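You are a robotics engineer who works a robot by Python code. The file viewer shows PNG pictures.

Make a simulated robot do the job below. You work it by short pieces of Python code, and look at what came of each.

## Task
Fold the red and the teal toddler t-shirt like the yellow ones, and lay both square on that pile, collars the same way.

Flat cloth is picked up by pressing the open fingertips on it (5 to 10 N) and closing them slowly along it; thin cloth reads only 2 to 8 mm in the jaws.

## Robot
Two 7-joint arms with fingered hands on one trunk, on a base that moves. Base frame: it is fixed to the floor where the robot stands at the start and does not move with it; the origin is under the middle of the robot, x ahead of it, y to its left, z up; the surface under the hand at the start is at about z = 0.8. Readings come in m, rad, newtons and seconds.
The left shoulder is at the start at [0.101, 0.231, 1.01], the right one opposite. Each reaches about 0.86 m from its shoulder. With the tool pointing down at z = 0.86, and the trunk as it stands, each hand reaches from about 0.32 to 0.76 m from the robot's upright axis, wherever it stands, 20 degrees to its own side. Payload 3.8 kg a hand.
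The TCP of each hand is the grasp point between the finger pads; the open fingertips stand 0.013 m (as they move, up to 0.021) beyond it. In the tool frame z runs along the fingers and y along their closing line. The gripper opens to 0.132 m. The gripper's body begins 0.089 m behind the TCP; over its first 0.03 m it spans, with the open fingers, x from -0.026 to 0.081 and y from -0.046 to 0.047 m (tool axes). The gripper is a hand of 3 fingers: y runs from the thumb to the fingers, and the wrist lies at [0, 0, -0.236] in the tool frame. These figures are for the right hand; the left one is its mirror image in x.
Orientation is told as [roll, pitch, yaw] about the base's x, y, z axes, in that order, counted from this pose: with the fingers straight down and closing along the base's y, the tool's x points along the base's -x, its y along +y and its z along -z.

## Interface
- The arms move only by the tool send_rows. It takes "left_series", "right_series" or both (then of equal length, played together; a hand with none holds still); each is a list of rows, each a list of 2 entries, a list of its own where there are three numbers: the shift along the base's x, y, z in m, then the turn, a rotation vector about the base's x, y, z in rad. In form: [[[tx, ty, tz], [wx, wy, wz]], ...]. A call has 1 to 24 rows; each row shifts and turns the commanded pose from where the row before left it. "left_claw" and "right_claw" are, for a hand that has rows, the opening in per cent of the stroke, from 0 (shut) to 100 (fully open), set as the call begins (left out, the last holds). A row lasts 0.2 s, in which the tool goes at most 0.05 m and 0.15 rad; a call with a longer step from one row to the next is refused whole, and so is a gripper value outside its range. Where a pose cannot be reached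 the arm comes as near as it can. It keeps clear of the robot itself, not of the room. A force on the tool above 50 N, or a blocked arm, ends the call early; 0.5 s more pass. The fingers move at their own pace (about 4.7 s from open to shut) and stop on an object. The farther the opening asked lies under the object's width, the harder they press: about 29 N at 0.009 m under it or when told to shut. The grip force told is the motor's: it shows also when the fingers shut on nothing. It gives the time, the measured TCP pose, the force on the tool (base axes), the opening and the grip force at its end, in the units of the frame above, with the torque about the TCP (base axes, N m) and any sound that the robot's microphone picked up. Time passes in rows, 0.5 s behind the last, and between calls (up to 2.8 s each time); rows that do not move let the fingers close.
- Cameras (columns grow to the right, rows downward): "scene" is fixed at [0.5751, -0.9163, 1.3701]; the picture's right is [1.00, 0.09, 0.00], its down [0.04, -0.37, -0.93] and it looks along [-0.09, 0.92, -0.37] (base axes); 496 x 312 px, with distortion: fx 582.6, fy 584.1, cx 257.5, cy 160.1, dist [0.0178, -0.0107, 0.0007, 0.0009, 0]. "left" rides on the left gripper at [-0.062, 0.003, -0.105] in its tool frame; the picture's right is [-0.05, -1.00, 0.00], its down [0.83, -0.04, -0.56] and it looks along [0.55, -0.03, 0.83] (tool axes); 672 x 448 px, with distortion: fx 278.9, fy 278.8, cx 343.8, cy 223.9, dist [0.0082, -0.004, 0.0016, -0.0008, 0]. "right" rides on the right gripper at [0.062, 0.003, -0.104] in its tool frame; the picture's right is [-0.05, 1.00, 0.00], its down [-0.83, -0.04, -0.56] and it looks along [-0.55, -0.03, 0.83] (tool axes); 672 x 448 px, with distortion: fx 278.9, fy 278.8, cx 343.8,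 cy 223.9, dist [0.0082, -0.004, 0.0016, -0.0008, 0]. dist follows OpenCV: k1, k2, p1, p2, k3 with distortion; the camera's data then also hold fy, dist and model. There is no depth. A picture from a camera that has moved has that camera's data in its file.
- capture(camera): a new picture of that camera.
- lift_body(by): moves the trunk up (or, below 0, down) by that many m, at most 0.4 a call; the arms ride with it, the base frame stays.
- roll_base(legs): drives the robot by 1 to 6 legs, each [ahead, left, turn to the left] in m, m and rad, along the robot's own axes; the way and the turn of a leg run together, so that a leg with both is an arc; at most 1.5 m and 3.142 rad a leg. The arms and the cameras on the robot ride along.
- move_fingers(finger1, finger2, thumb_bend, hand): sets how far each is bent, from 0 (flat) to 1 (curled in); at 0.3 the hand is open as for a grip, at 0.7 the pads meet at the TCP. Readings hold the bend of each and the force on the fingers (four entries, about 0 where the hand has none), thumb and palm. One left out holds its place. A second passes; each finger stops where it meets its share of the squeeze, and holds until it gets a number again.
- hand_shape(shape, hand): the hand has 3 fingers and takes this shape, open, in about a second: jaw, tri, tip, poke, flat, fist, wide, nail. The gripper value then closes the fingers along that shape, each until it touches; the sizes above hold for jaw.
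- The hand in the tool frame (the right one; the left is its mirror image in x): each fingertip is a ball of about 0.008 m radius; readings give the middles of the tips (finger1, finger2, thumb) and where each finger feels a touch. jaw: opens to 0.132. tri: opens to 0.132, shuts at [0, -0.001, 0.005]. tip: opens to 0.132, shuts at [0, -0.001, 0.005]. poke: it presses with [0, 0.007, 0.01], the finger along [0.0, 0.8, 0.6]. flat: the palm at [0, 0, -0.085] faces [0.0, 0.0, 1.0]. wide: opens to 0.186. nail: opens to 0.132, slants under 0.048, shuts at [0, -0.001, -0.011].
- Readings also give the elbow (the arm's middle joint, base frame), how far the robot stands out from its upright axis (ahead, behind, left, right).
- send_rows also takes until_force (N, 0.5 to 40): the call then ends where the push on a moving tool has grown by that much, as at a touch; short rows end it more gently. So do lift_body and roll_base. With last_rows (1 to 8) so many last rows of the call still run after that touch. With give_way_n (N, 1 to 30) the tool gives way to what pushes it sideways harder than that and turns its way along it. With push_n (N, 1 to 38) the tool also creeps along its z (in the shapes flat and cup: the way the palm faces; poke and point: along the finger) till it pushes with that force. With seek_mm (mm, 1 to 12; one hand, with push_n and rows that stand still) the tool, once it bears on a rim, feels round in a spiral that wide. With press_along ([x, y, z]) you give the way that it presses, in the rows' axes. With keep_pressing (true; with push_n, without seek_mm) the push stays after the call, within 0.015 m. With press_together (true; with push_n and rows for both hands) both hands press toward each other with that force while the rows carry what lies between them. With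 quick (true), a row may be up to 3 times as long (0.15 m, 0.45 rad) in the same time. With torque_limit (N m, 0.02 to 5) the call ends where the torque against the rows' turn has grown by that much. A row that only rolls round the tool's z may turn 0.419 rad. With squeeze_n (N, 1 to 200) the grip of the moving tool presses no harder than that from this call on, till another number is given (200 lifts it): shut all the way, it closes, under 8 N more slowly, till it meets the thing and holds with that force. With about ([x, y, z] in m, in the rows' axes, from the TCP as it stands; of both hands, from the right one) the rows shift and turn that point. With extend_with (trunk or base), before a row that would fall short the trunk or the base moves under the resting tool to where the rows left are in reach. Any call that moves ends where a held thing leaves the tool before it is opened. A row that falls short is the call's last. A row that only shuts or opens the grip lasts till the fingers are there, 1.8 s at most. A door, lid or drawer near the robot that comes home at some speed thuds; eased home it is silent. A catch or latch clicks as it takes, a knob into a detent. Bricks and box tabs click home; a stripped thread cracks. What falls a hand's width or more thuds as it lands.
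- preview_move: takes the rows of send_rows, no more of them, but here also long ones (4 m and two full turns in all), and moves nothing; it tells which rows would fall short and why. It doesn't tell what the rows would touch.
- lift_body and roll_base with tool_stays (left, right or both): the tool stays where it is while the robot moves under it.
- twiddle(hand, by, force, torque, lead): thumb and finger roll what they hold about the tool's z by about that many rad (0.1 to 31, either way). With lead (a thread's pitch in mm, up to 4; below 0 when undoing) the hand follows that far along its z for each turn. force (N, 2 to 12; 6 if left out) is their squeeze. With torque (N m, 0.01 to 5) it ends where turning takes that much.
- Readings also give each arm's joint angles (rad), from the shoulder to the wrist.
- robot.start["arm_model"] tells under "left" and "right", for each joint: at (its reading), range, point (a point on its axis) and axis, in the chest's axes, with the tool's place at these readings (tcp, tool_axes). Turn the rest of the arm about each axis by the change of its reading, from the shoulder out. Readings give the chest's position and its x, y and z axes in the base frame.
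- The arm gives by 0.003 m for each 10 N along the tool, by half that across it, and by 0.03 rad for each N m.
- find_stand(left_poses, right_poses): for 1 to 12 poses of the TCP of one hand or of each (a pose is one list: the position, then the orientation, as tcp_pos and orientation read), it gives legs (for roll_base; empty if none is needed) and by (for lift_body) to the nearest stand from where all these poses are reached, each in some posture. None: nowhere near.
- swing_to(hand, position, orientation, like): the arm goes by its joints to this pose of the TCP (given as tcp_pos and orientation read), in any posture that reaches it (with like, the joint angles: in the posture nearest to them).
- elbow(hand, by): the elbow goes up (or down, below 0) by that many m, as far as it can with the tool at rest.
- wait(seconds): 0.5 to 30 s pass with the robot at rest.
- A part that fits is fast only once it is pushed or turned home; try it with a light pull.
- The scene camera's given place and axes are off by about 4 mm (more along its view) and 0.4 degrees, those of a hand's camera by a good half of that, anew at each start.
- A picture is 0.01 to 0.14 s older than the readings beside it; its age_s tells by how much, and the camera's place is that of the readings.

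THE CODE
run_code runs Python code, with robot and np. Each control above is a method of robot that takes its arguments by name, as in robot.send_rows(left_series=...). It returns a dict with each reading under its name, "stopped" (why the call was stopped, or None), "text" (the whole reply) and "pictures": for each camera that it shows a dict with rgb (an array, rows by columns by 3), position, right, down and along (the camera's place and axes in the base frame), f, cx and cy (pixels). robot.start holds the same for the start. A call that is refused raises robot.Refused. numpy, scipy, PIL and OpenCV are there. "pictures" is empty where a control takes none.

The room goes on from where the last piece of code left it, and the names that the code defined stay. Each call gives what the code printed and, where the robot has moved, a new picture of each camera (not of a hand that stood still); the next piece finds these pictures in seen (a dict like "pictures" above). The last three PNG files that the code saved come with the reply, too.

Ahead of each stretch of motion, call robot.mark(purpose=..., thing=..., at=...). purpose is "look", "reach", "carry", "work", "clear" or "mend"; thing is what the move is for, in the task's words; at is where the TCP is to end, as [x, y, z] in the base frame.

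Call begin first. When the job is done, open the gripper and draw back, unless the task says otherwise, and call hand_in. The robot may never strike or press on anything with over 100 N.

Request:
begin()

```text
The code runs in /workdir/runs/start0.
clock: 0.0
left_tcp_pos: [0.5249, 0.3045, 0.9985]
left_orientation: [0.0, 0.002, 0.0]
left_wrist_force: [0.0, 0.0, 0.0]
left_moment: [0.0, 0.0, 0.0]
left_width: 0.1318
left_grip_force: 0.0
left_shape: jaw
left_bend: [0.3, 0.3, 0.3]
left_finger forces: [0.0, 0.0, 0.0, 0.0, 0.0, 0.1]
left_fingertips: [[-0.0114, 0.0737, 0.0054], [0.0114, 0.0743, 0.0048], [-0.0002, -0.0754, 0.0036]]
left_joint angles: [2.71, 1.442, -1.738, 1.543, -1.115, 1.796, -0.92]
left_elbow: [0.281, 0.4571, 1.156]
right_tcp_pos: [0.505, -0.0831, 1.0013]
right_orientation: [0.002, -0.002, 0.0]
right_wrist_force: [0.0, 0.0, 0.0]
right_moment: [0.0, 0.0, 0.0]
right_width: 0.1318
right_grip_force: 0.1
right_shape: jaw
right_bend: [0.3, 0.3, 0.3]
right_finger forces: [0.0, 0.0, 0.0, 0.0, 0.0, 0.0]
right_fingertips: [[0.012, 0.0732, 0.0049], [-0.0117, 0.0741, 0.0051], [0.0, -0.0744, 0.0039]]
right_joint angles: [2.646, 0.993, -1.51, 1.539, 2.098, -1.73, -0.435]
right_elbow: [0.3581, -0.337, 1.175]
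trunk travel left (down, up): [-0.292, 0.19]
robot x, y, heading: [-0.0012, 0.0028, 0.001]
stands out: [0.61, 0.29, 0.53, 0.4]
chest position: [0.0563, 0.0, 0.9944]
chest axes: [[0.8388, 0.0, -0.5444], [0.0, 1.0, 0.0], [0.5444, 0.0, 0.8388]]
at 0 s; pictures: scene, right, left
```

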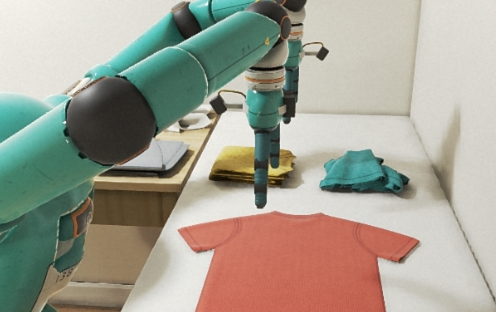

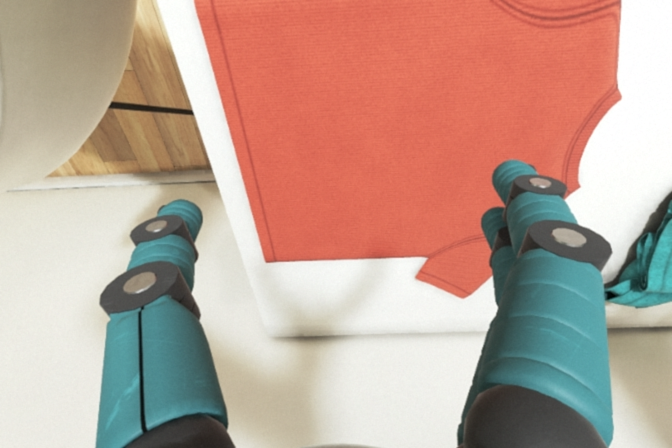

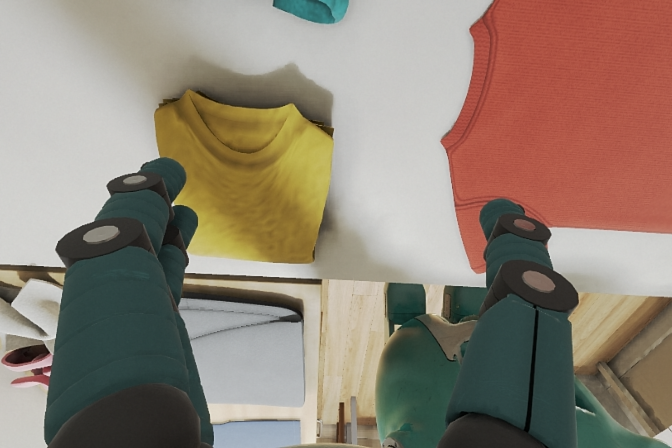

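```python
import numpy as np, cv2, os
from PIL import Image
print(os.getcwd())
st=robot.start
print(st.keys())
for k,p in st['pictures'].items():
    print(k,{kk:(vv if kk!='rgb' else vv.shape) for kk,vv in p.items()})
print(st['arm_model'])
def save(p,name,s=2):
    im=cv2.resize(np.asarray(p['rgb']),None,fx=s,fy=s,interpolation=cv2.INTER_CUBIC)
    Image.fromarray(im).save(name)
save(st['pictures']['scene'],'scene0.png',3)
save(st['pictures']['left'],'left0.png',2)
save(st['pictures']['right'],'right0.png',2)
```

```text
/workdir/runs/start0
dict_keys(['stopped', 'text', 'clock', 'left_tcp_pos', 'left_orientation', 'left_wrist_force', 'left_moment', 'left_width', 'left_grip_force', 'left_shape', 'left_bend', 'left_finger forces', 'left_fingertips', 'left_joint angles', 'left_elbow', 'right_tcp_pos', 'right_orientation', 'right_wrist_force', 'right_moment', 'right_width', 'right_grip_force', 'right_shape', 'right_bend', 'right_finger forces', 'right_fingertips', 'right_joint angles', 'right_elbow', 'trunk travel left (down, up)', 'robot x, y, heading', 'stands out', 'chest position', 'chest axes', 'pictures', 'arm_model'])
scene {'position': array([ 0.5751, -0.9163,  1.3701]), 'right': array([0.9955, 0.0943, 0.    ]), 'down': array([ 0.0352, -0.3714, -0.9278]), 'along': array([-0.0875,  0.9237, -0.3731]), 'f': 582.6, 'cx': 257.5, 'cy': 160.1, 'fy': 584.1, 'dist': array([ 0.0178, -0.0107,  0.0007,  0.0009,  0.    ]), 'model': 'radial', 'age_s': 0.039, 'rgb': (312, 496, 3)}
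right {'position': array([ 0.4425, -0.0801,  1.1069]), 'right': array([0.0533, 0.9986, 0.0043]), 'down': array([ 0.8295, -0.0467,  0.5567]), 'along': array([ 0.556 , -0.0261, -0.8307]), 'f': 278.9, 'cx': 343.8, 'cy': 223.9, 'fy': 278.8, 'dist': array([ 0.0082, -0.004 ,  0.0016, -0.0008,  0.    ]), 'model': 'radial', 'age_s': 0.02, 'rgb': (448, 672, 3)}
left {'position': array([0.5893, 0.3071, 1.1025]), 'right': array([ 0.0517, -0.9987, -0.0016]), 'down': array([-0.8295, -0.0438,  0.5567]), 'along': array([-0.5561, -0.0274, -0.8307]), 'f': 278.9, 'cx': 343.8, 'cy': 223.9, 'fy': 278.8, 'dist': array([ 0.0082, -0.004 ,  0.0016, -0.0008,  0.    ]), 'model': 'radial', 'age_s': 0.053, 'rgb': (448, 672, 3)}
{'left': {'at': [2.71102, 1.44164, -1.73782, 1.54235, -1.11561, 1.79594, -0.91996], 'range': [[-1.15192, 2.96706], [-0.40143, 2.56563], [-2.56563, 2.56563], [0.03491, 2.51327], [-2.86234, 2.86234], [-2.00713, 2.00713], [-3.00197, 3.00197]], 'point': [[0.02, 0.1739, 0.0], [0.0285, 0.2314, 0.0372], [0.0453, 0.3046, 0.0981], [0.1001, 0.4573, 0.2578], [0.1552, 0.424, 0.3338], [0.2625, 0.3045, 0.457], [0.2924, 0.3045, 0.4108]], 'axis': [[0.0, -0.9553, -0.2955], [-0.9087, -0.1234, 0.3988], [-0.1737, -0.757, -0.6299], [0.833, 0.2283, -0.504], [-0.5301, 0.5905, -0.6086], [0.5087, 0.7957, 0.3289], [-0.543, 0.0, 0.8397]], 'slides': [False, False, False, False, False, False, False], 'tcp': [0.3908, 0.3045, 0.2585], 'tool_axes': [[-0.8397, -0.0002, -0.543], [-0.0001, 1.0, -0.0001], [0.543, 0.0, -0.8397]]}, 'right': {'at': [2.64557, 0.99292, -1.50954, 1.54025, 2.09701, -1.72997, -0.43424], 'range': [[-1.15192, 2.96706], [-0.40143, 2.56563], [-2.56563, 2.56563], [0.03491, 2.51327], [-2.86234, 2.86234], [-2.00713, 2.00713], [-3.00197, 3.00197]], 'point': [[0.02, -0.1739, 0.0], [0.0297, -0.2316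, 0.0366], [0.0651, -0.2713, 0.1174], [0.1551, -0.337, 0.3159], [0.1906, -0.2647, 0.3747], [0.2433, -0.0836, 0.448], [0.2734, -0.0835, 0.4019]], 'axis': [[0.0, -0.9553, 0.2955], [0.8795, -0.1406, -0.4547], [0.3662, -0.4103, 0.8352], [-0.8965, 0.0852, 0.4349], [0.2607, 0.895, 0.362], [0.7602, -0.4214, 0.4945], [0.5463, 0.0025, -0.8376]], 'slides': [False, False, False, False, False, False, False], 'tcp': [0.3724, -0.083, 0.25], 'tool_axes': [[-0.8376, 0.0007, -0.5463], [-0.0008, 1.0, 0.0025], [0.5463, 0.0025, -0.8376]]}}
at 0 s; pictures: scene0.png, left0.png, right0.png
```

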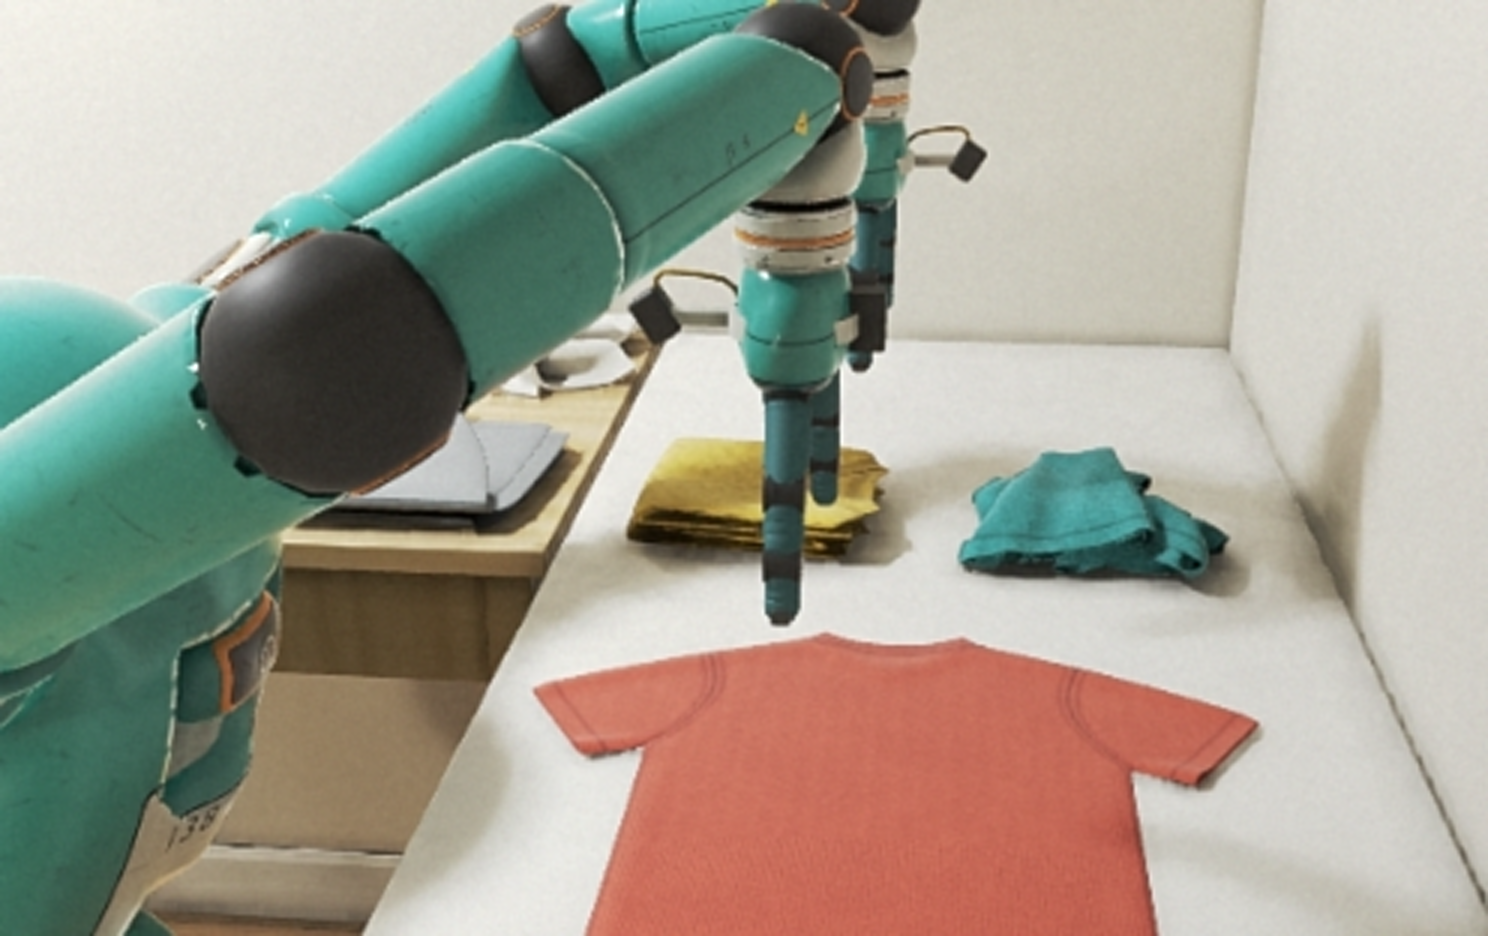

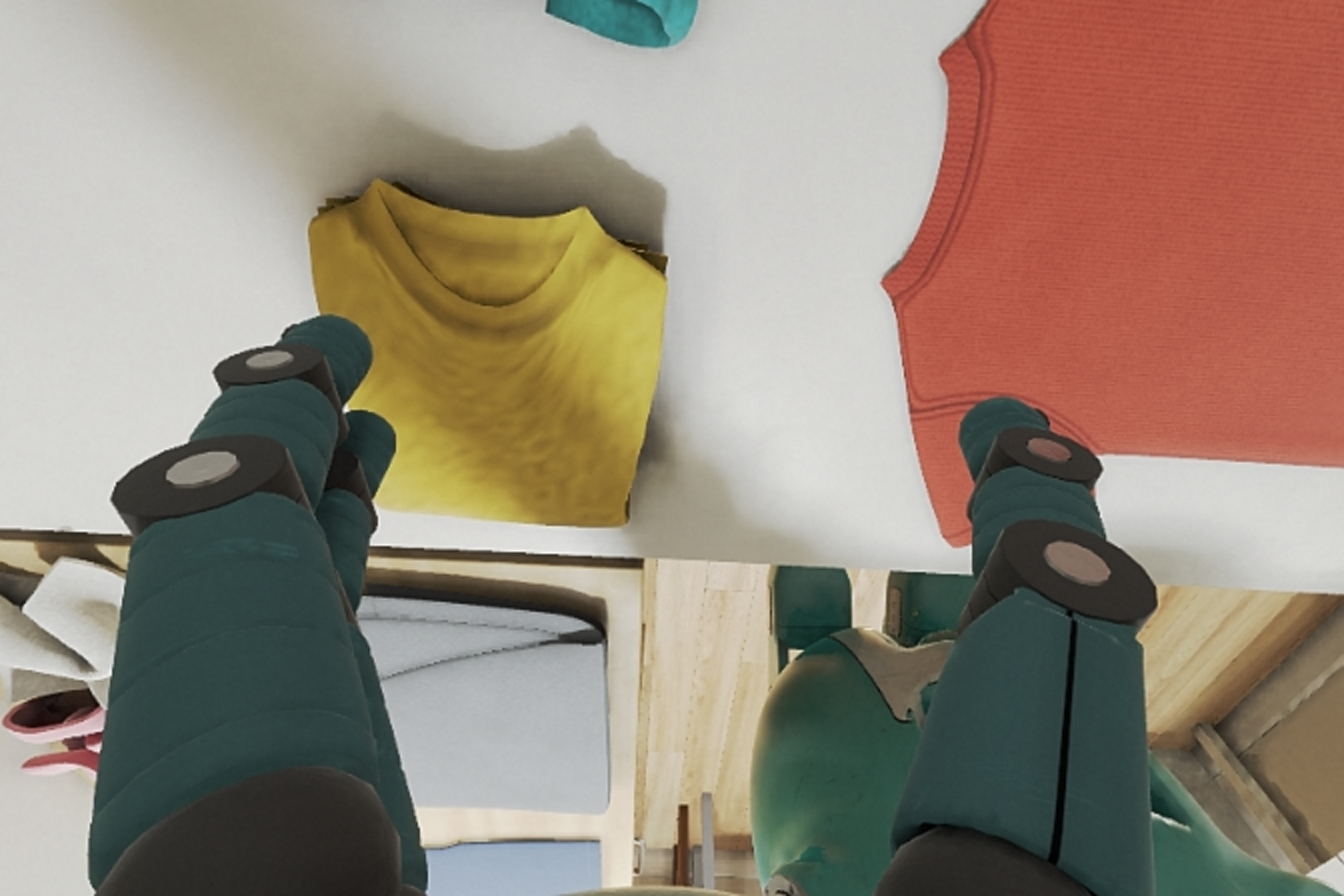

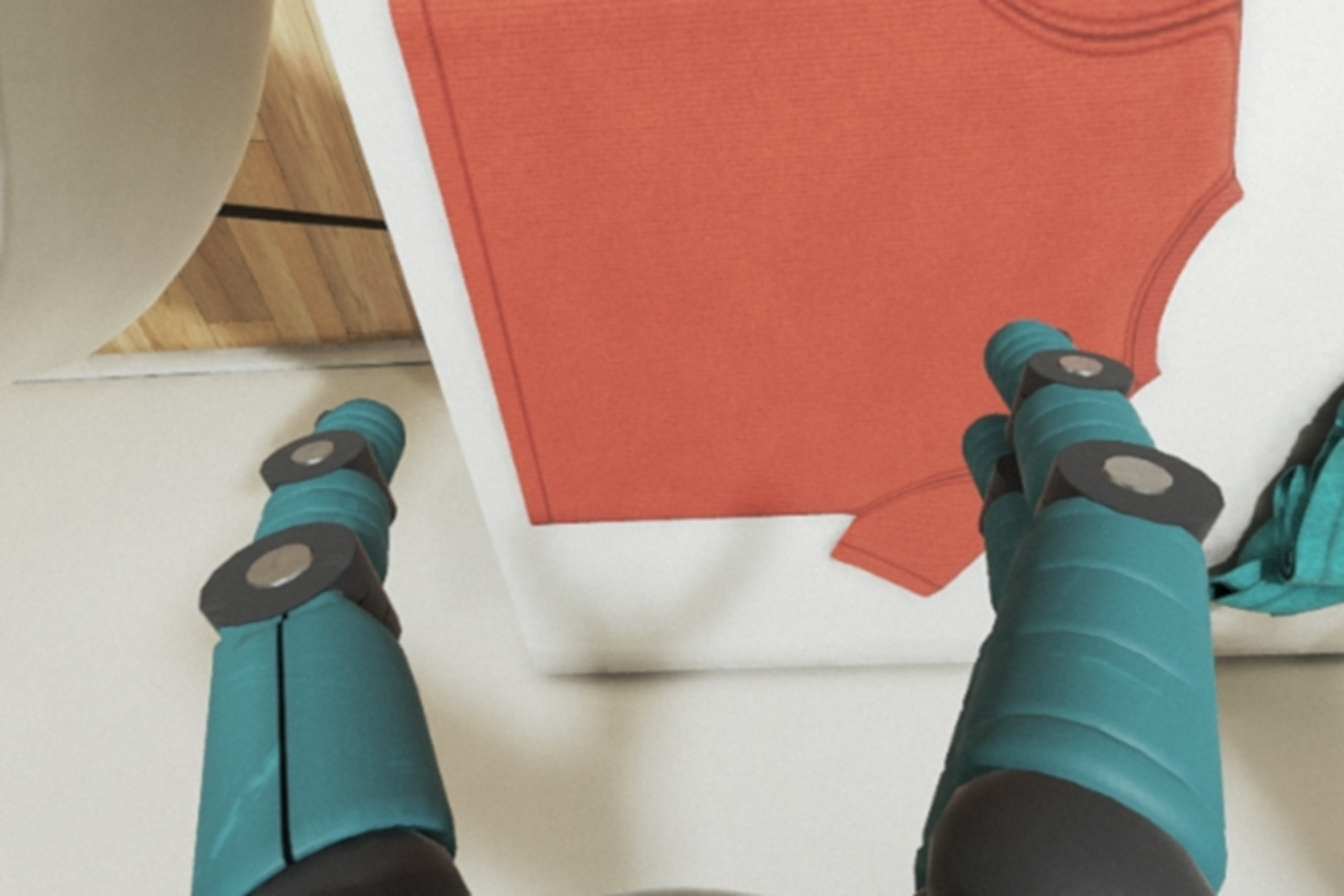

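```python
def K(p): return np.array([[p['f'],0,p['cx']],[0,p.get('fy',p['f']),p['cy']],[0,0,1.]])
def Rm(p): return np.array([p['right'],p['down'],p['along']],float)
def ray(p,uv):
    n=cv2.undistortPoints(np.array([[uv]],float),K(p),np.array(p['dist'],float))[0,0]
    d=Rm(p).T@np.array([n[0],n[1],1.]); return d/np.linalg.norm(d)
def onz(p,uv,z):
    d=ray(p,uv); o=np.array(p['position']); return o+d*(z-o[2])/d[2]
def proj(p,X):
    X=np.atleast_2d(np.asarray(X,float))
    c=(X-np.array(p['position']))@Rm(p).T
    x=c[:,0]/c[:,2]; y=c[:,1]/c[:,2]
    k1,k2,p1,p2,k3=p['dist']; r2=x*x+y*y
    rad=1+k1*r2+k2*r2**2+k3*r2**3
    xd=x*rad+2*p1*x*y+p2*(r2+2*x*x); yd=y*rad+p1*(r2+2*y*y)+2*p2*x*y
    uv=np.c_[xd*p['f']+p['cx'], yd*p.get('fy',p['f'])+p['cy']]
    uv[(c[:,2]<=0.01)|(r2>4)]=-1e4
    return uv
def tri(obs):
    A=np.zeros((3,3));b=np.zeros(3)
    for p,uv in obs:
        d=ray(p,uv);M=np.eye(3)-np.outer(d,d);A+=M;b+=M@np.array(p['position'])
    X=np.linalg.solve(A,b)
    return X,[np.round(proj(p,X)[0]-uv,1) for p,uv in obs]
P0=st['pictures']
S,L,Rr=P0['scene'],P0['left'],P0['right']
def u(x,y,s): return ((x+0.5)/s-0.5,(y+0.5)/s-0.5)
print('collar near',tri([(S,u(825,633,3)),(L,u(881,284,2)),(Rr,u(1243,195,2))]))
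print('collar far',tri([(S,u(963,639,3)),(L,u(940,58,2)),(Rr,u(1160,376,2))]))
print('far sleeve tip',tri([(S,u(1259,722,3)),(Rr,u(927,596,2))]))
print('far sleeve low',tri([(S,u(1195,785,3)),(Rr,u(831,556,2))]))
print('far armpit',tri([(S,u(1131,771,3)),(Rr,u(856,515,2))]))
print('near sleeve',tri([(S,u(533,689,3)),(L,u(950,547,2))]))
def top(p,z,xr=(0.2,1.0),yr=(-0.5,0.8),res=0.001,grid=True):
    # image: up = +x, left = +y
    xs=np.arange(xr[1],xr[0],-res); ys=np.arange(yr[1],yr[0],-res)
    Y,X=np.meshgrid(ys,xs)
    uv=proj(p,np.c_[X.ravel(),Y.ravel(),np.full(X.size,z)]).astype(np.float32)
    im=cv2.remap(np.asarray(p['rgb']),uv[:,0].reshape(X.shape),uv[:,1].reshape(X.shape),cv2.INTER_CUBIC)
    im=np.ascontiguousarray(im)
    if grid:
        ov=im.copy()
        for x in np.arange(np.ceil(xr[0]*20)/20,xr[1],0.05):
            r=int(round((xr[1]-x)/res)); cv2.line(ov,(0,r),(im.shape[1],r),(0,0,255),1)
        for y in np.arange(np.ceil(yr[0]*20)/20,yr[1],0.05):
            c=int(round((yr[1]-y)/res)); cv2.line(ov,(c,0),(c,im.shape[0]),(0,0,255),1)
        im=cv2.addWeighted(ov,0.3,im,0.7,0)
        for x in np.arange(np.ceil(xr[0]*20)/20,xr[1],0.05):
            r=int(round((xr[1]-x)/res)); cv2.putText(im,'%.2f'%x,(2,r-2),0,0.4,(255,0,255),1)
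        for y in np.arange(np.ceil(yr[0]*20)/20,yr[1],0.05):
            c=int(round((yr[1]-y)/res)); cv2.putText(im,'%.2f'%y,(c+2,12),0,0.4,(255,0,255),1)
    return im
for k in P0: Image.fromarray(top(P0[k],0.8)).save('top_%s.png'%k)
```

```text
collar near (array([0.50510687, 0.19845626, 0.80472909]), [array([-0.6,  0.1]), array([ 1.7, -3.3]), array([ 3.1, -2.3])])
collar far (array([0.60416366, 0.19670398, 0.80562088]), [array([-0. ,  0.1]), array([ 2.8, -4.2]), array([ 2.1, -2.6])])
far sleeve tip (array([0.7909651 , 0.08970042, 0.80976518]), [array([-0.2,  0.3]), array([0.2, 0.4])])
far sleeve low (array([0.74139768, 0.0101832 , 0.81028985]), [array([ 0.2, -0.2]), array([-0.1, -0.3])])
far armpit (array([0.70488433, 0.02498719, 0.80843795]), [array([ 0., -0.]), array([-0. , -0.1])])
near sleeve (array([0.31504174, 0.10231276, 0.80358942]), [array([-0.6, -0.5]), array([ 0.1, -1.1])])
at 0 s; pictures: top_scene.png, top_right.png, top_left.png
```

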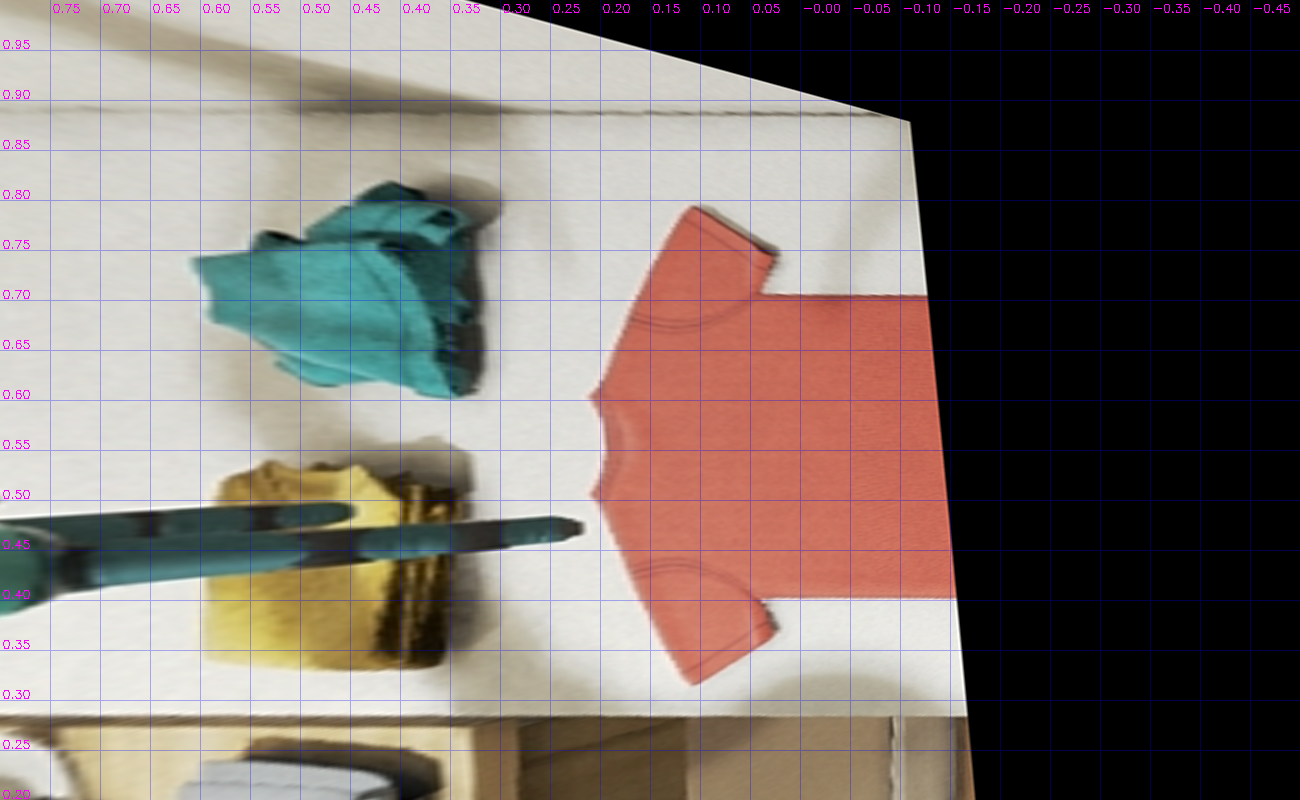

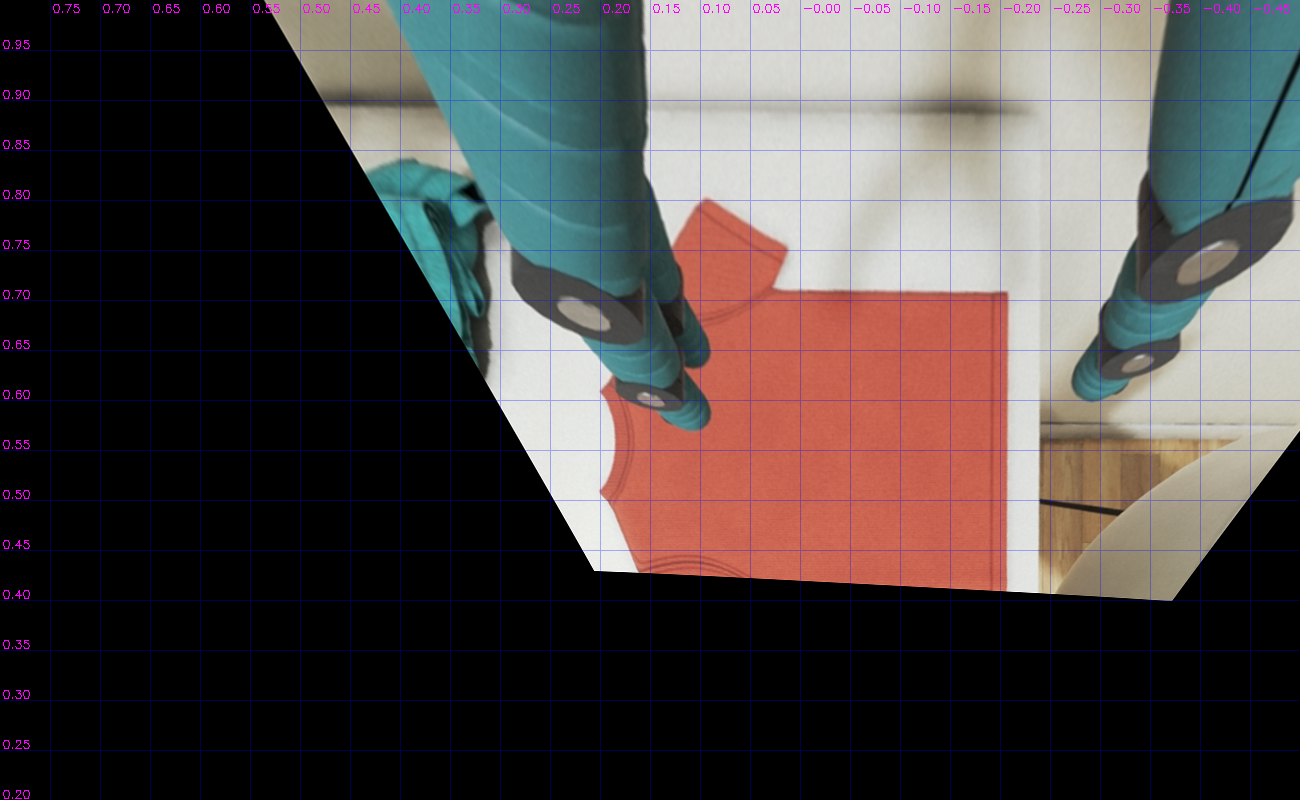

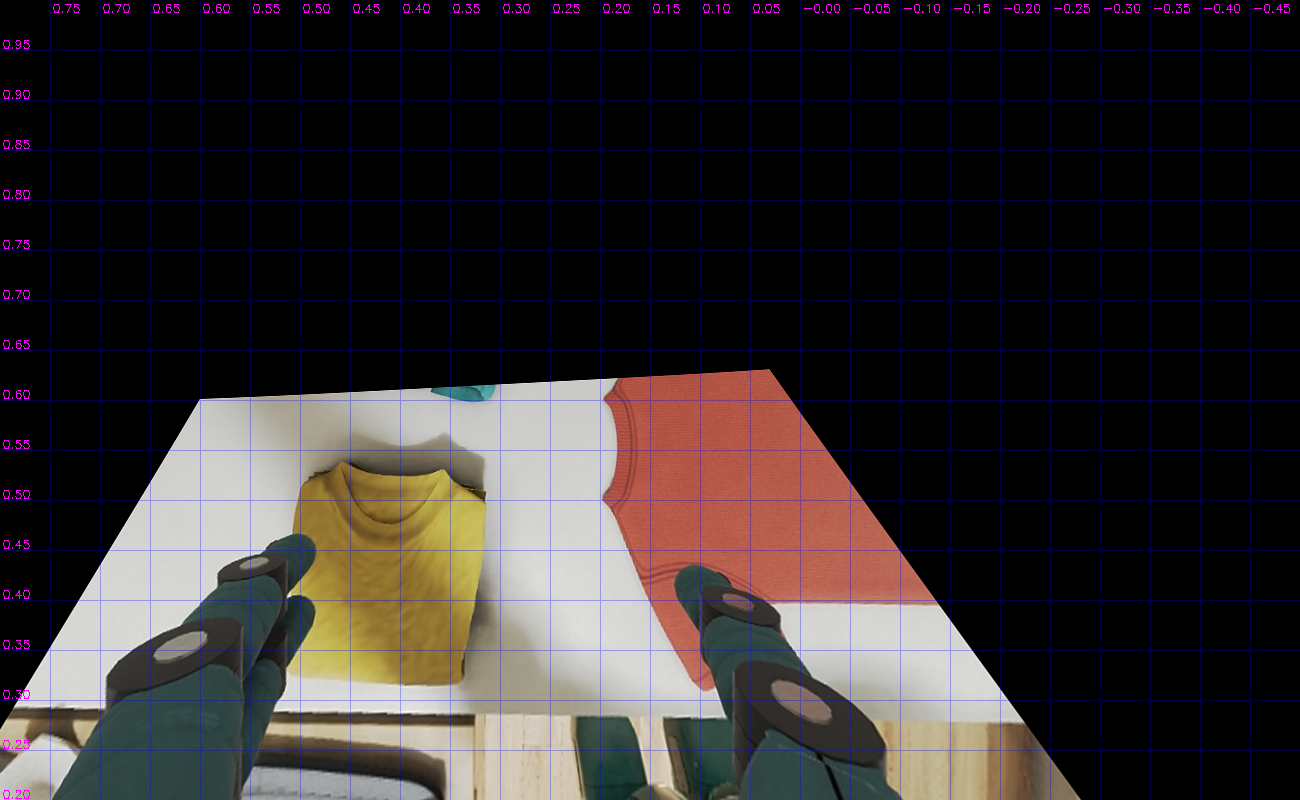

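```python
def avgcap(cam,n=6):
    ps=[robot.capture(camera=cam) for i in range(n)]
    ps=[(p['pictures'][cam] if 'pictures' in p else p) for p in ps]
    q=dict(ps[-1]); q['rgb']=np.clip(np.mean([np.asarray(p['rgb'],float) for p in ps],0),0,255).astype(np.uint8)
    return q
def crop(p,box,s,name,gamma=1.0,ticks=10):
    x0,y0,x1,y1=box
    a=np.asarray(p['rgb'])[y0:y1,x0:x1]
    a=(255*(a/255.)**gamma).astype(np.uint8)
    im=cv2.resize(a,None,fx=s,fy=s,interpolation=cv2.INTER_CUBIC)
    if ticks:
        for x in range(-(-x0//ticks)*ticks,x1,ticks):
            c=int((x-x0+0.5)*s); cv2.line(im,(c,0),(c,6),(255,0,255),1); 
            if x%(2*ticks)==0: cv2.putText(im,str(x),(c-10,18),0,0.4,(255,0,255),1)
        for y in range(-(-y0//ticks)*ticks,y1,ticks):
            r=int((y-y0+0.5)*s); cv2.line(im,(0,r),(6,r),(255,0,255),1); 
            if y%(2*ticks)==0: cv2.putText(im,str(y),(8,r+4),0,0.4,(255,0,255),1)
    Image.fromarray(im).save(name)
c=robot.capture(camera='scene'); print(type(c), list(c.keys())[:10])
S=avgcap('scene');L=avgcap('left');Rr=avgcap('right')
crop(S,(195,130,425,205),6,'a.png',0.7)
crop(L,(140,70,350,280),5,'b.png',0.8)
crop(Rr,(570,170,672,340),6,'c.png',0.7)
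```

```text
<class 'dict'> ['stopped', 'text', 'taken', 'pictures']
at 0 s; pictures: a.png, b.png, c.png
```

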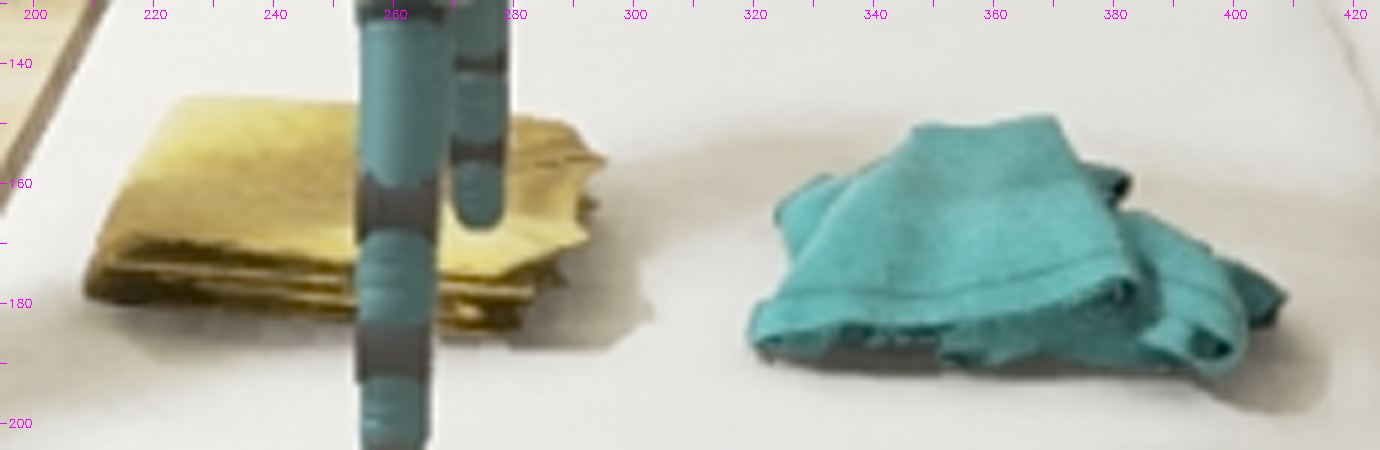

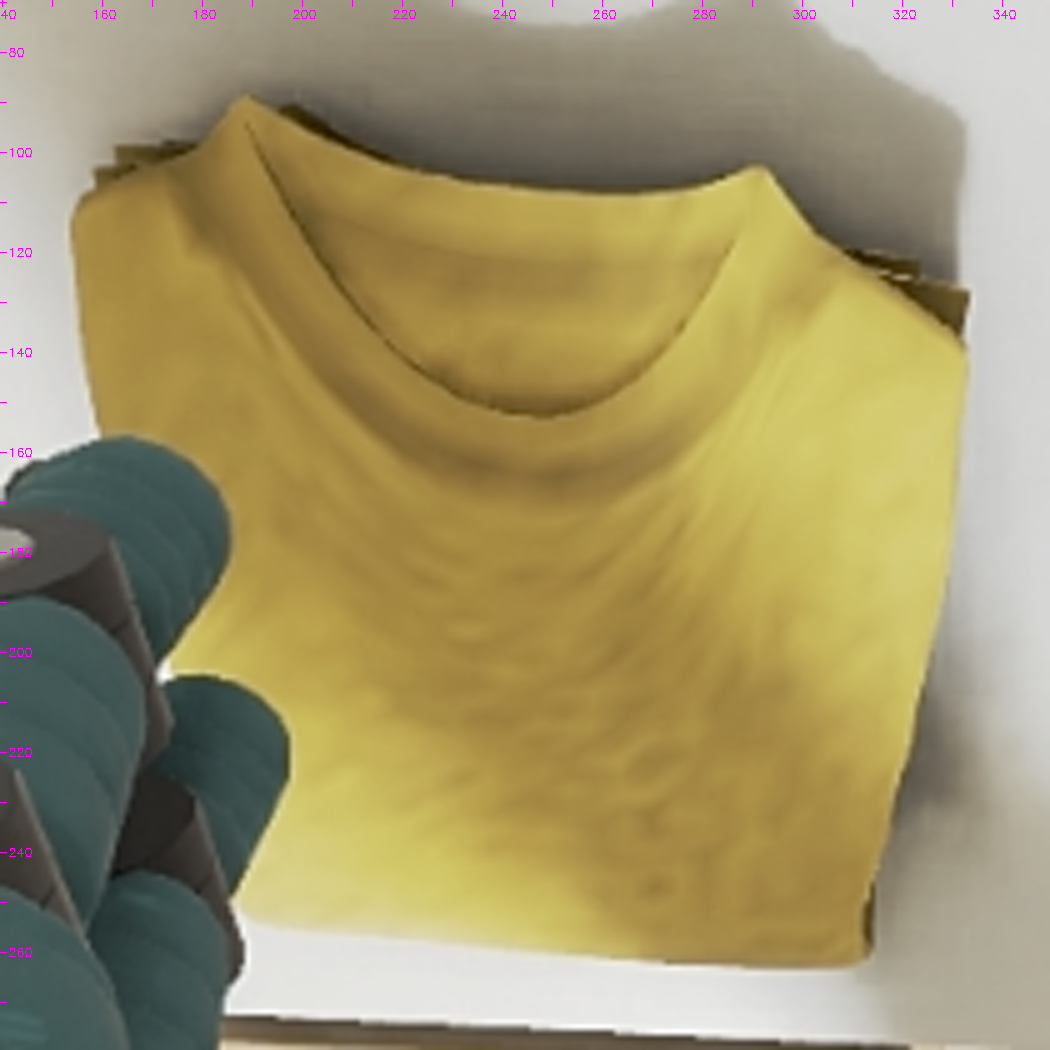

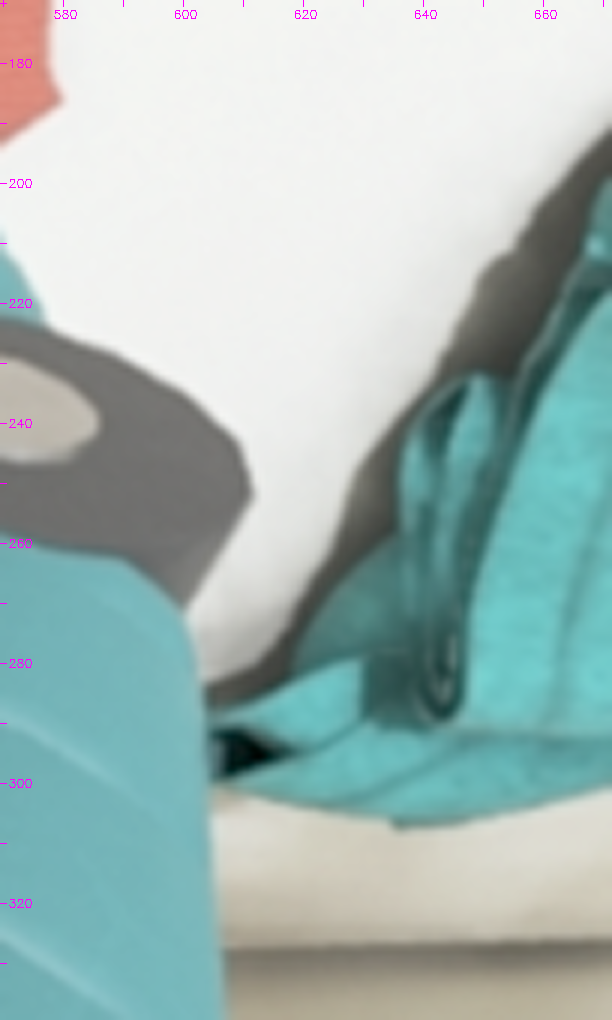

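```python
print('collar R',tri([(S,(292.5,168.5)),(L,(292,103))]))
print('collar L',tri([(S,(295.5,156)),(L,(189,88.5))]))
print('shoulder R',tri([(S,(277,175)),(L,(333,140))]))
print('shoulder L',tri([(S,(289,150)),(L,(154,112))]))
print('foldcorner R',tri([(S,(210,172)),(L,(313,261))]))
for z in (0.82,0.83,0.84):
    print(z,[np.round(onz(L,uv,z)[:2],3) for uv in [(292,103),(189,88.5),(333,140),(154,112),(313,261),(189,253),(333,128),(158,103)]])
print([np.round(onz(S,uv,0.803)[:2],3) for uv in [(209,179),(281,184)]])
for pos in ([0.77,0.07,0.81],[0.70,-0.19,0.81],[0.34,0.07,0.81],[0.41,-0.19,0.81]):
    for h in ('left','right'):
        r=robot.find_stand(**{h+'_poses':[pos+[0,0,0]]})
        print(pos,h,r['text'] if isinstance(r,dict) else r)
```

```text
collar R (array([0.53835473, 0.35041143, 0.8402239 ]), [array([0.2, 0.1]), array([-0. ,  0.7])])
collar L (array([0.5435742 , 0.43929981, 0.83680849]), [array([0.7, 0.2]), array([0.2, 2.2])])
shoulder R (array([0.50546224, 0.31372887, 0.83749385]), [array([0.8, 0.3]), array([-0.2,  2.1])])
shoulder L (array([0.52438039, 0.47396741, 0.83922666]), [array([0.1, 0. ]), array([0. , 0.4])])
foldcorner R (array([0.34466191, 0.33520266, 0.8290971 ]), [array([0.4, 0.4]), array([-0.2,  1. ])])
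0.82 [array([0.535, 0.354]), array([0.543, 0.447]), array([0.502, 0.314]), array([0.52 , 0.486]), array([0.338, 0.336]), array([0.344, 0.497]), array([0.514, 0.314]), array([0.528, 0.48 ])]
0.83 [array([0.537, 0.352]), array([0.544, 0.442]), array([0.505, 0.314]), array([0.522, 0.48 ]), array([0.347, 0.335]), array([0.353, 0.491]), array([0.517, 0.314]), array([0.531, 0.474])]
0.84 [array([0.539, 0.35 ]), array([0.546, 0.437]), array([0.508, 0.314]), array([0.525, 0.473]), array([0.356, 0.334]), array([0.361, 0.484]), array([0.519, 0.314]), array([0.533, 0.467])]
[array([0.337, 0.355]), array([0.512, 0.342])]
[0.77, 0.07, 0.81] left legs: [[0.075, 0.075, 0.0], [0.0, 0.0, -0.524]]
by: 0.0
[0.77, 0.07, 0.81] right legs: [[0.075, 0.075, 0.0], [0.0, 0.0, 0.524]]
by: 0.0
[0.7, -0.19, 0.81] left legs: [[0.0, 0.0, -1.047]]
by: 0.0
[0.7, -0.19, 0.81] right legs: [[0.075, 0.075, 0.0], [0.0, 0.0, 0.262]]
by: 0.0
[0.34, 0.07, 0.81] left legs: []
by: 0.0
[0.34, 0.07, 0.81] right legs: []
by: 0.0
[0.41, -0.19, 0.81] left legs: [[0.0, -0.075, 0.0]]
by: 0.0
[0.41, -0.19, 0.81] right legs: []
by: 0.0
at 0 s; pictures: scene
```

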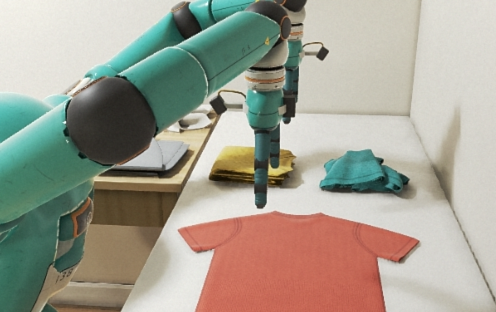

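```python
from scipy.spatial.transform import Rotation as Ro, Slerp
from scipy.interpolate import CubicSpline, PchipInterpolator
R0=np.diag([-1.,1,-1])
cur=dict(st)
def upd(r):
    for k,v in r.items():
        if k not in('pictures',): cur[k]=v
    return r
def rpy(r=0,p=0,y=0): return Ro.from_euler('xyz',[r,p,y])
def ori(yaw=0,tx=0,ty=0):
    # yaw (deg) first, then lean about base x / y (deg)
    return Ro.from_rotvec(np.radians([tx,ty,0]))*Ro.from_euler('z',yaw,degrees=True)
def pose(h): return np.array(cur[h+'_tcp_pos'],float), Ro.from_euler('xyz',cur[h+'_orientation'])
def path(h,wps,n,ease=0.5,start=None,ts=None):
    """smooth path from the present pose through waypoints [(pos,Rot or None)], n rows"""
    p0,r0=start if start is not None else pose(h)
    P=[p0];Rs=[r0]
    for p,r in wps:
        P.append(np.array(p,float));Rs.append(r if r is not None else Rs[-1])
    P=np.array(P)
    if ts is None:
        d=[max(np.linalg.norm(P[i+1]-P[i]),(Rs[i+1]*Rs[i].inv()).magnitude()/3,1e-4) for i in range(len(P)-1)]
        t=np.r_[0,np.cumsum(d)];t/=t[-1]
    else: t=np.r_[0,ts]
    s=np.linspace(0,1,n+1); s=(1-ease)*s+ease*(0.5-0.5*np.cos(np.pi*s)); s=np.clip(s,0,1)
    pp=PchipInterpolator(t,P)(s) if len(P)>2 else P[0]+np.outer(s,P[1]-P[0])
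    rr=Slerp(t,Ro.concatenate(Rs))(s)
    return [[(pp[i+1]-pp[i]).tolist(),(rr[i+1]*rr[i].inv()).as_rotvec().tolist()] for i in range(n)]
def mx(rows): return round(max(np.linalg.norm(r[0]) for r in rows),4), round(max(np.linalg.norm(r[1]) for r in rows),3)
def still(n): return [[[0,0,0],[0,0,0]] for i in range(n)]
def show(r,hands=('left','right')):
    print('t',r.get('clock'),'stopped',r.get('stopped'))
    for h in hands:
        if h+'_tcp_pos' in r:
            print(h,'pos',r[h+'_tcp_pos'],'ori',np.round(np.degrees(r[h+'_orientation']),1).tolist(),'F',r[h+'_wrist_force'],'w',r[h+'_width'],'g',r[h+'_grip_force'],'ff',r[h+'_finger forces'])
def send(**k):
    r=upd(robot.send_rows(**k)); show(r); return r
def prev(**k):
    r=robot.preview_move(**k); print(r['text']); return r
for yl,yr in ((90,90),(-90,-90)):
    lw=[([0.355,0.08,0.85],ori(yl)),([0.355,0.08,0.815],None),([0.47,0.08,0.93],None),([0.59,0.08,0.83],ori(yl,0,20))]
    rw=[([0.432,-0.183,0.85],ori(yr)),([0.432,-0.183,0.815],None),([0.47,-0.183,0.86],None),([0.52,-0.183,0.83],ori(yr,0,30))]
    prev(left_series=path('left',lw,24),right_series=path('right',rw,24))
```

```text
every row is in reach
left fingertips at the last pose, as now bent (base frame): [[0.519, 0.092, 0.851], [0.519, 0.068, 0.851], [0.659, 0.08, 0.801]]
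right fingertips at the last pose, as now bent (base frame): [[0.453, -0.195, 0.863], [0.453, -0.171, 0.863], [0.583, -0.183, 0.789]]
every row is in reach
left fingertips at the last pose, as now bent (base frame): [[0.658, 0.068, 0.8], [0.658, 0.092, 0.8], [0.518, 0.08, 0.852]]
right fingertips at the last pose, as now bent (base frame): [[0.581, -0.171, 0.789], [0.581, -0.195, 0.789], [0.453, -0.183, 0.864]]
at 0 s; pictures: scene
```

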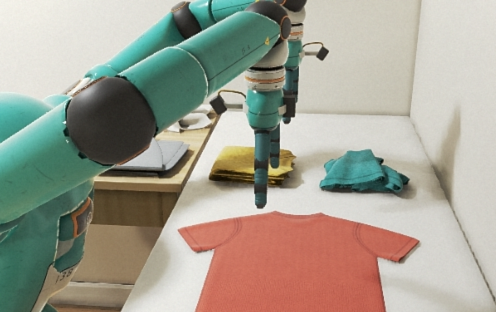

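```python
robot.mark(purpose='reach',thing='red t-shirt, near sleeve and hem corner',at=[0.36,0.093,0.815])
lw=[([0.36,0.093,0.875],ori(90))]
rw=[([0.435,-0.18,0.875],ori(90))]
a,b=path('left',lw,17),path('right',rw,17);print(mx(a),mx(b))
r=send(left_series=a,right_series=b,left_claw=30,right_claw=30)
print(r['text'])
def tops(r=None,z=0.803,cams=('left','right'),xr=(0.25,0.9),yr=(-0.3,0.35),res=0.0008):
    for c in cams:
        p=avgcap(c,3); globals()['last_'+c]=p
        Image.fromarray(top(p,z,xr,yr,res)).save('top_%s.png'%c)
tops()
```

```text
(np.float64(0.0223), np.float64(0.119)) (np.float64(0.0131), np.float64(0.119))
t 3.9 stopped None
left pos [0.3597, 0.0933, 0.8744] ori [-0.1, 0.0, 89.9] F [0.3, 0.1, 0.1] w 0.0396 g 0.0 ff [0.0, 0.1, 0.1, 0.0, 0.0, 0.0]
right pos [0.4354, -0.1797, 0.8753] ori [0.1, -0.1, 89.9] F [0.2, 0.2, 0.1] w 0.04 g 0.0 ff [0.1, 0.0, 0.1, 0.0, 0.1, 0.0]
clock: 3.9
left_tcp_pos: [0.3597, 0.0933, 0.8744]
left_orientation: [-0.002, 0.0, 1.569]
left_wrist_force: [0.3, 0.1, 0.1]
left_moment: [-0.01, 0.05, 0.0]
left_width: 0.0396
left_grip_force: 0.0
left_shape: jaw
left_bend: [0.58, 0.58, 0.58]
left_finger forces: [0.0, 0.1, 0.1, 0.0, 0.0, 0.0]
left_fingertips: [[-0.0113, 0.0289, 0.0056], [0.0108, 0.028, 0.0059], [-0.0003, -0.0289, 0.0036]]
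left_joint angles: [2.615, 1.161, -1.606, 2.293, -1.119, 1.36, 1.599]
left_elbow: [0.3412, 0.3871, 1.1611]
right_tcp_pos: [0.4354, -0.1797, 0.8753]
right_orientation: [0.002, -0.002, 1.569]
right_wrist_force: [0.2, 0.2, 0.1]
right_moment: [-0.04, 0.03, 0.0]
right_width: 0.04
right_grip_force: 0.0
right_shape: jaw
right_bend: [0.58, 0.58, 0.58]
right_finger forces: [0.1, 0.0, 0.1, 0.0, 0.1, 0.0]
right_fingertips: [[0.0122, 0.0285, 0.0054], [-0.012, 0.0278, 0.0058], [0.0004, -0.0297, 0.004]]
right_joint angles: [2.29, 1.379, -1.358, 2.128, 1.913, -1.587, -1.874]
right_elbow: [0.319, -0.4551, 1.0961]
left joints allow a turn about the tool's z of: [4.712, -1.571]
right joints allow a turn about the tool's z of: [5.061, -1.047]
trunk travel left (down, up): [-0.292, 0.19]
robot x, y, heading: [-0.0011, 0.0028, 0.001]
stands out: [0.5, 0.29, 0.45, 0.52]
chest position: [0.0563, 0.0001, 0.9946]
chest axes: [[0.839, 0.0, -0.5442], [0.0, 1.0, -0.0001], [0.5442, 0.0001, 0.839]]
at 4 s; pictures: scene, right, left, top_left.png, top_right.png
```

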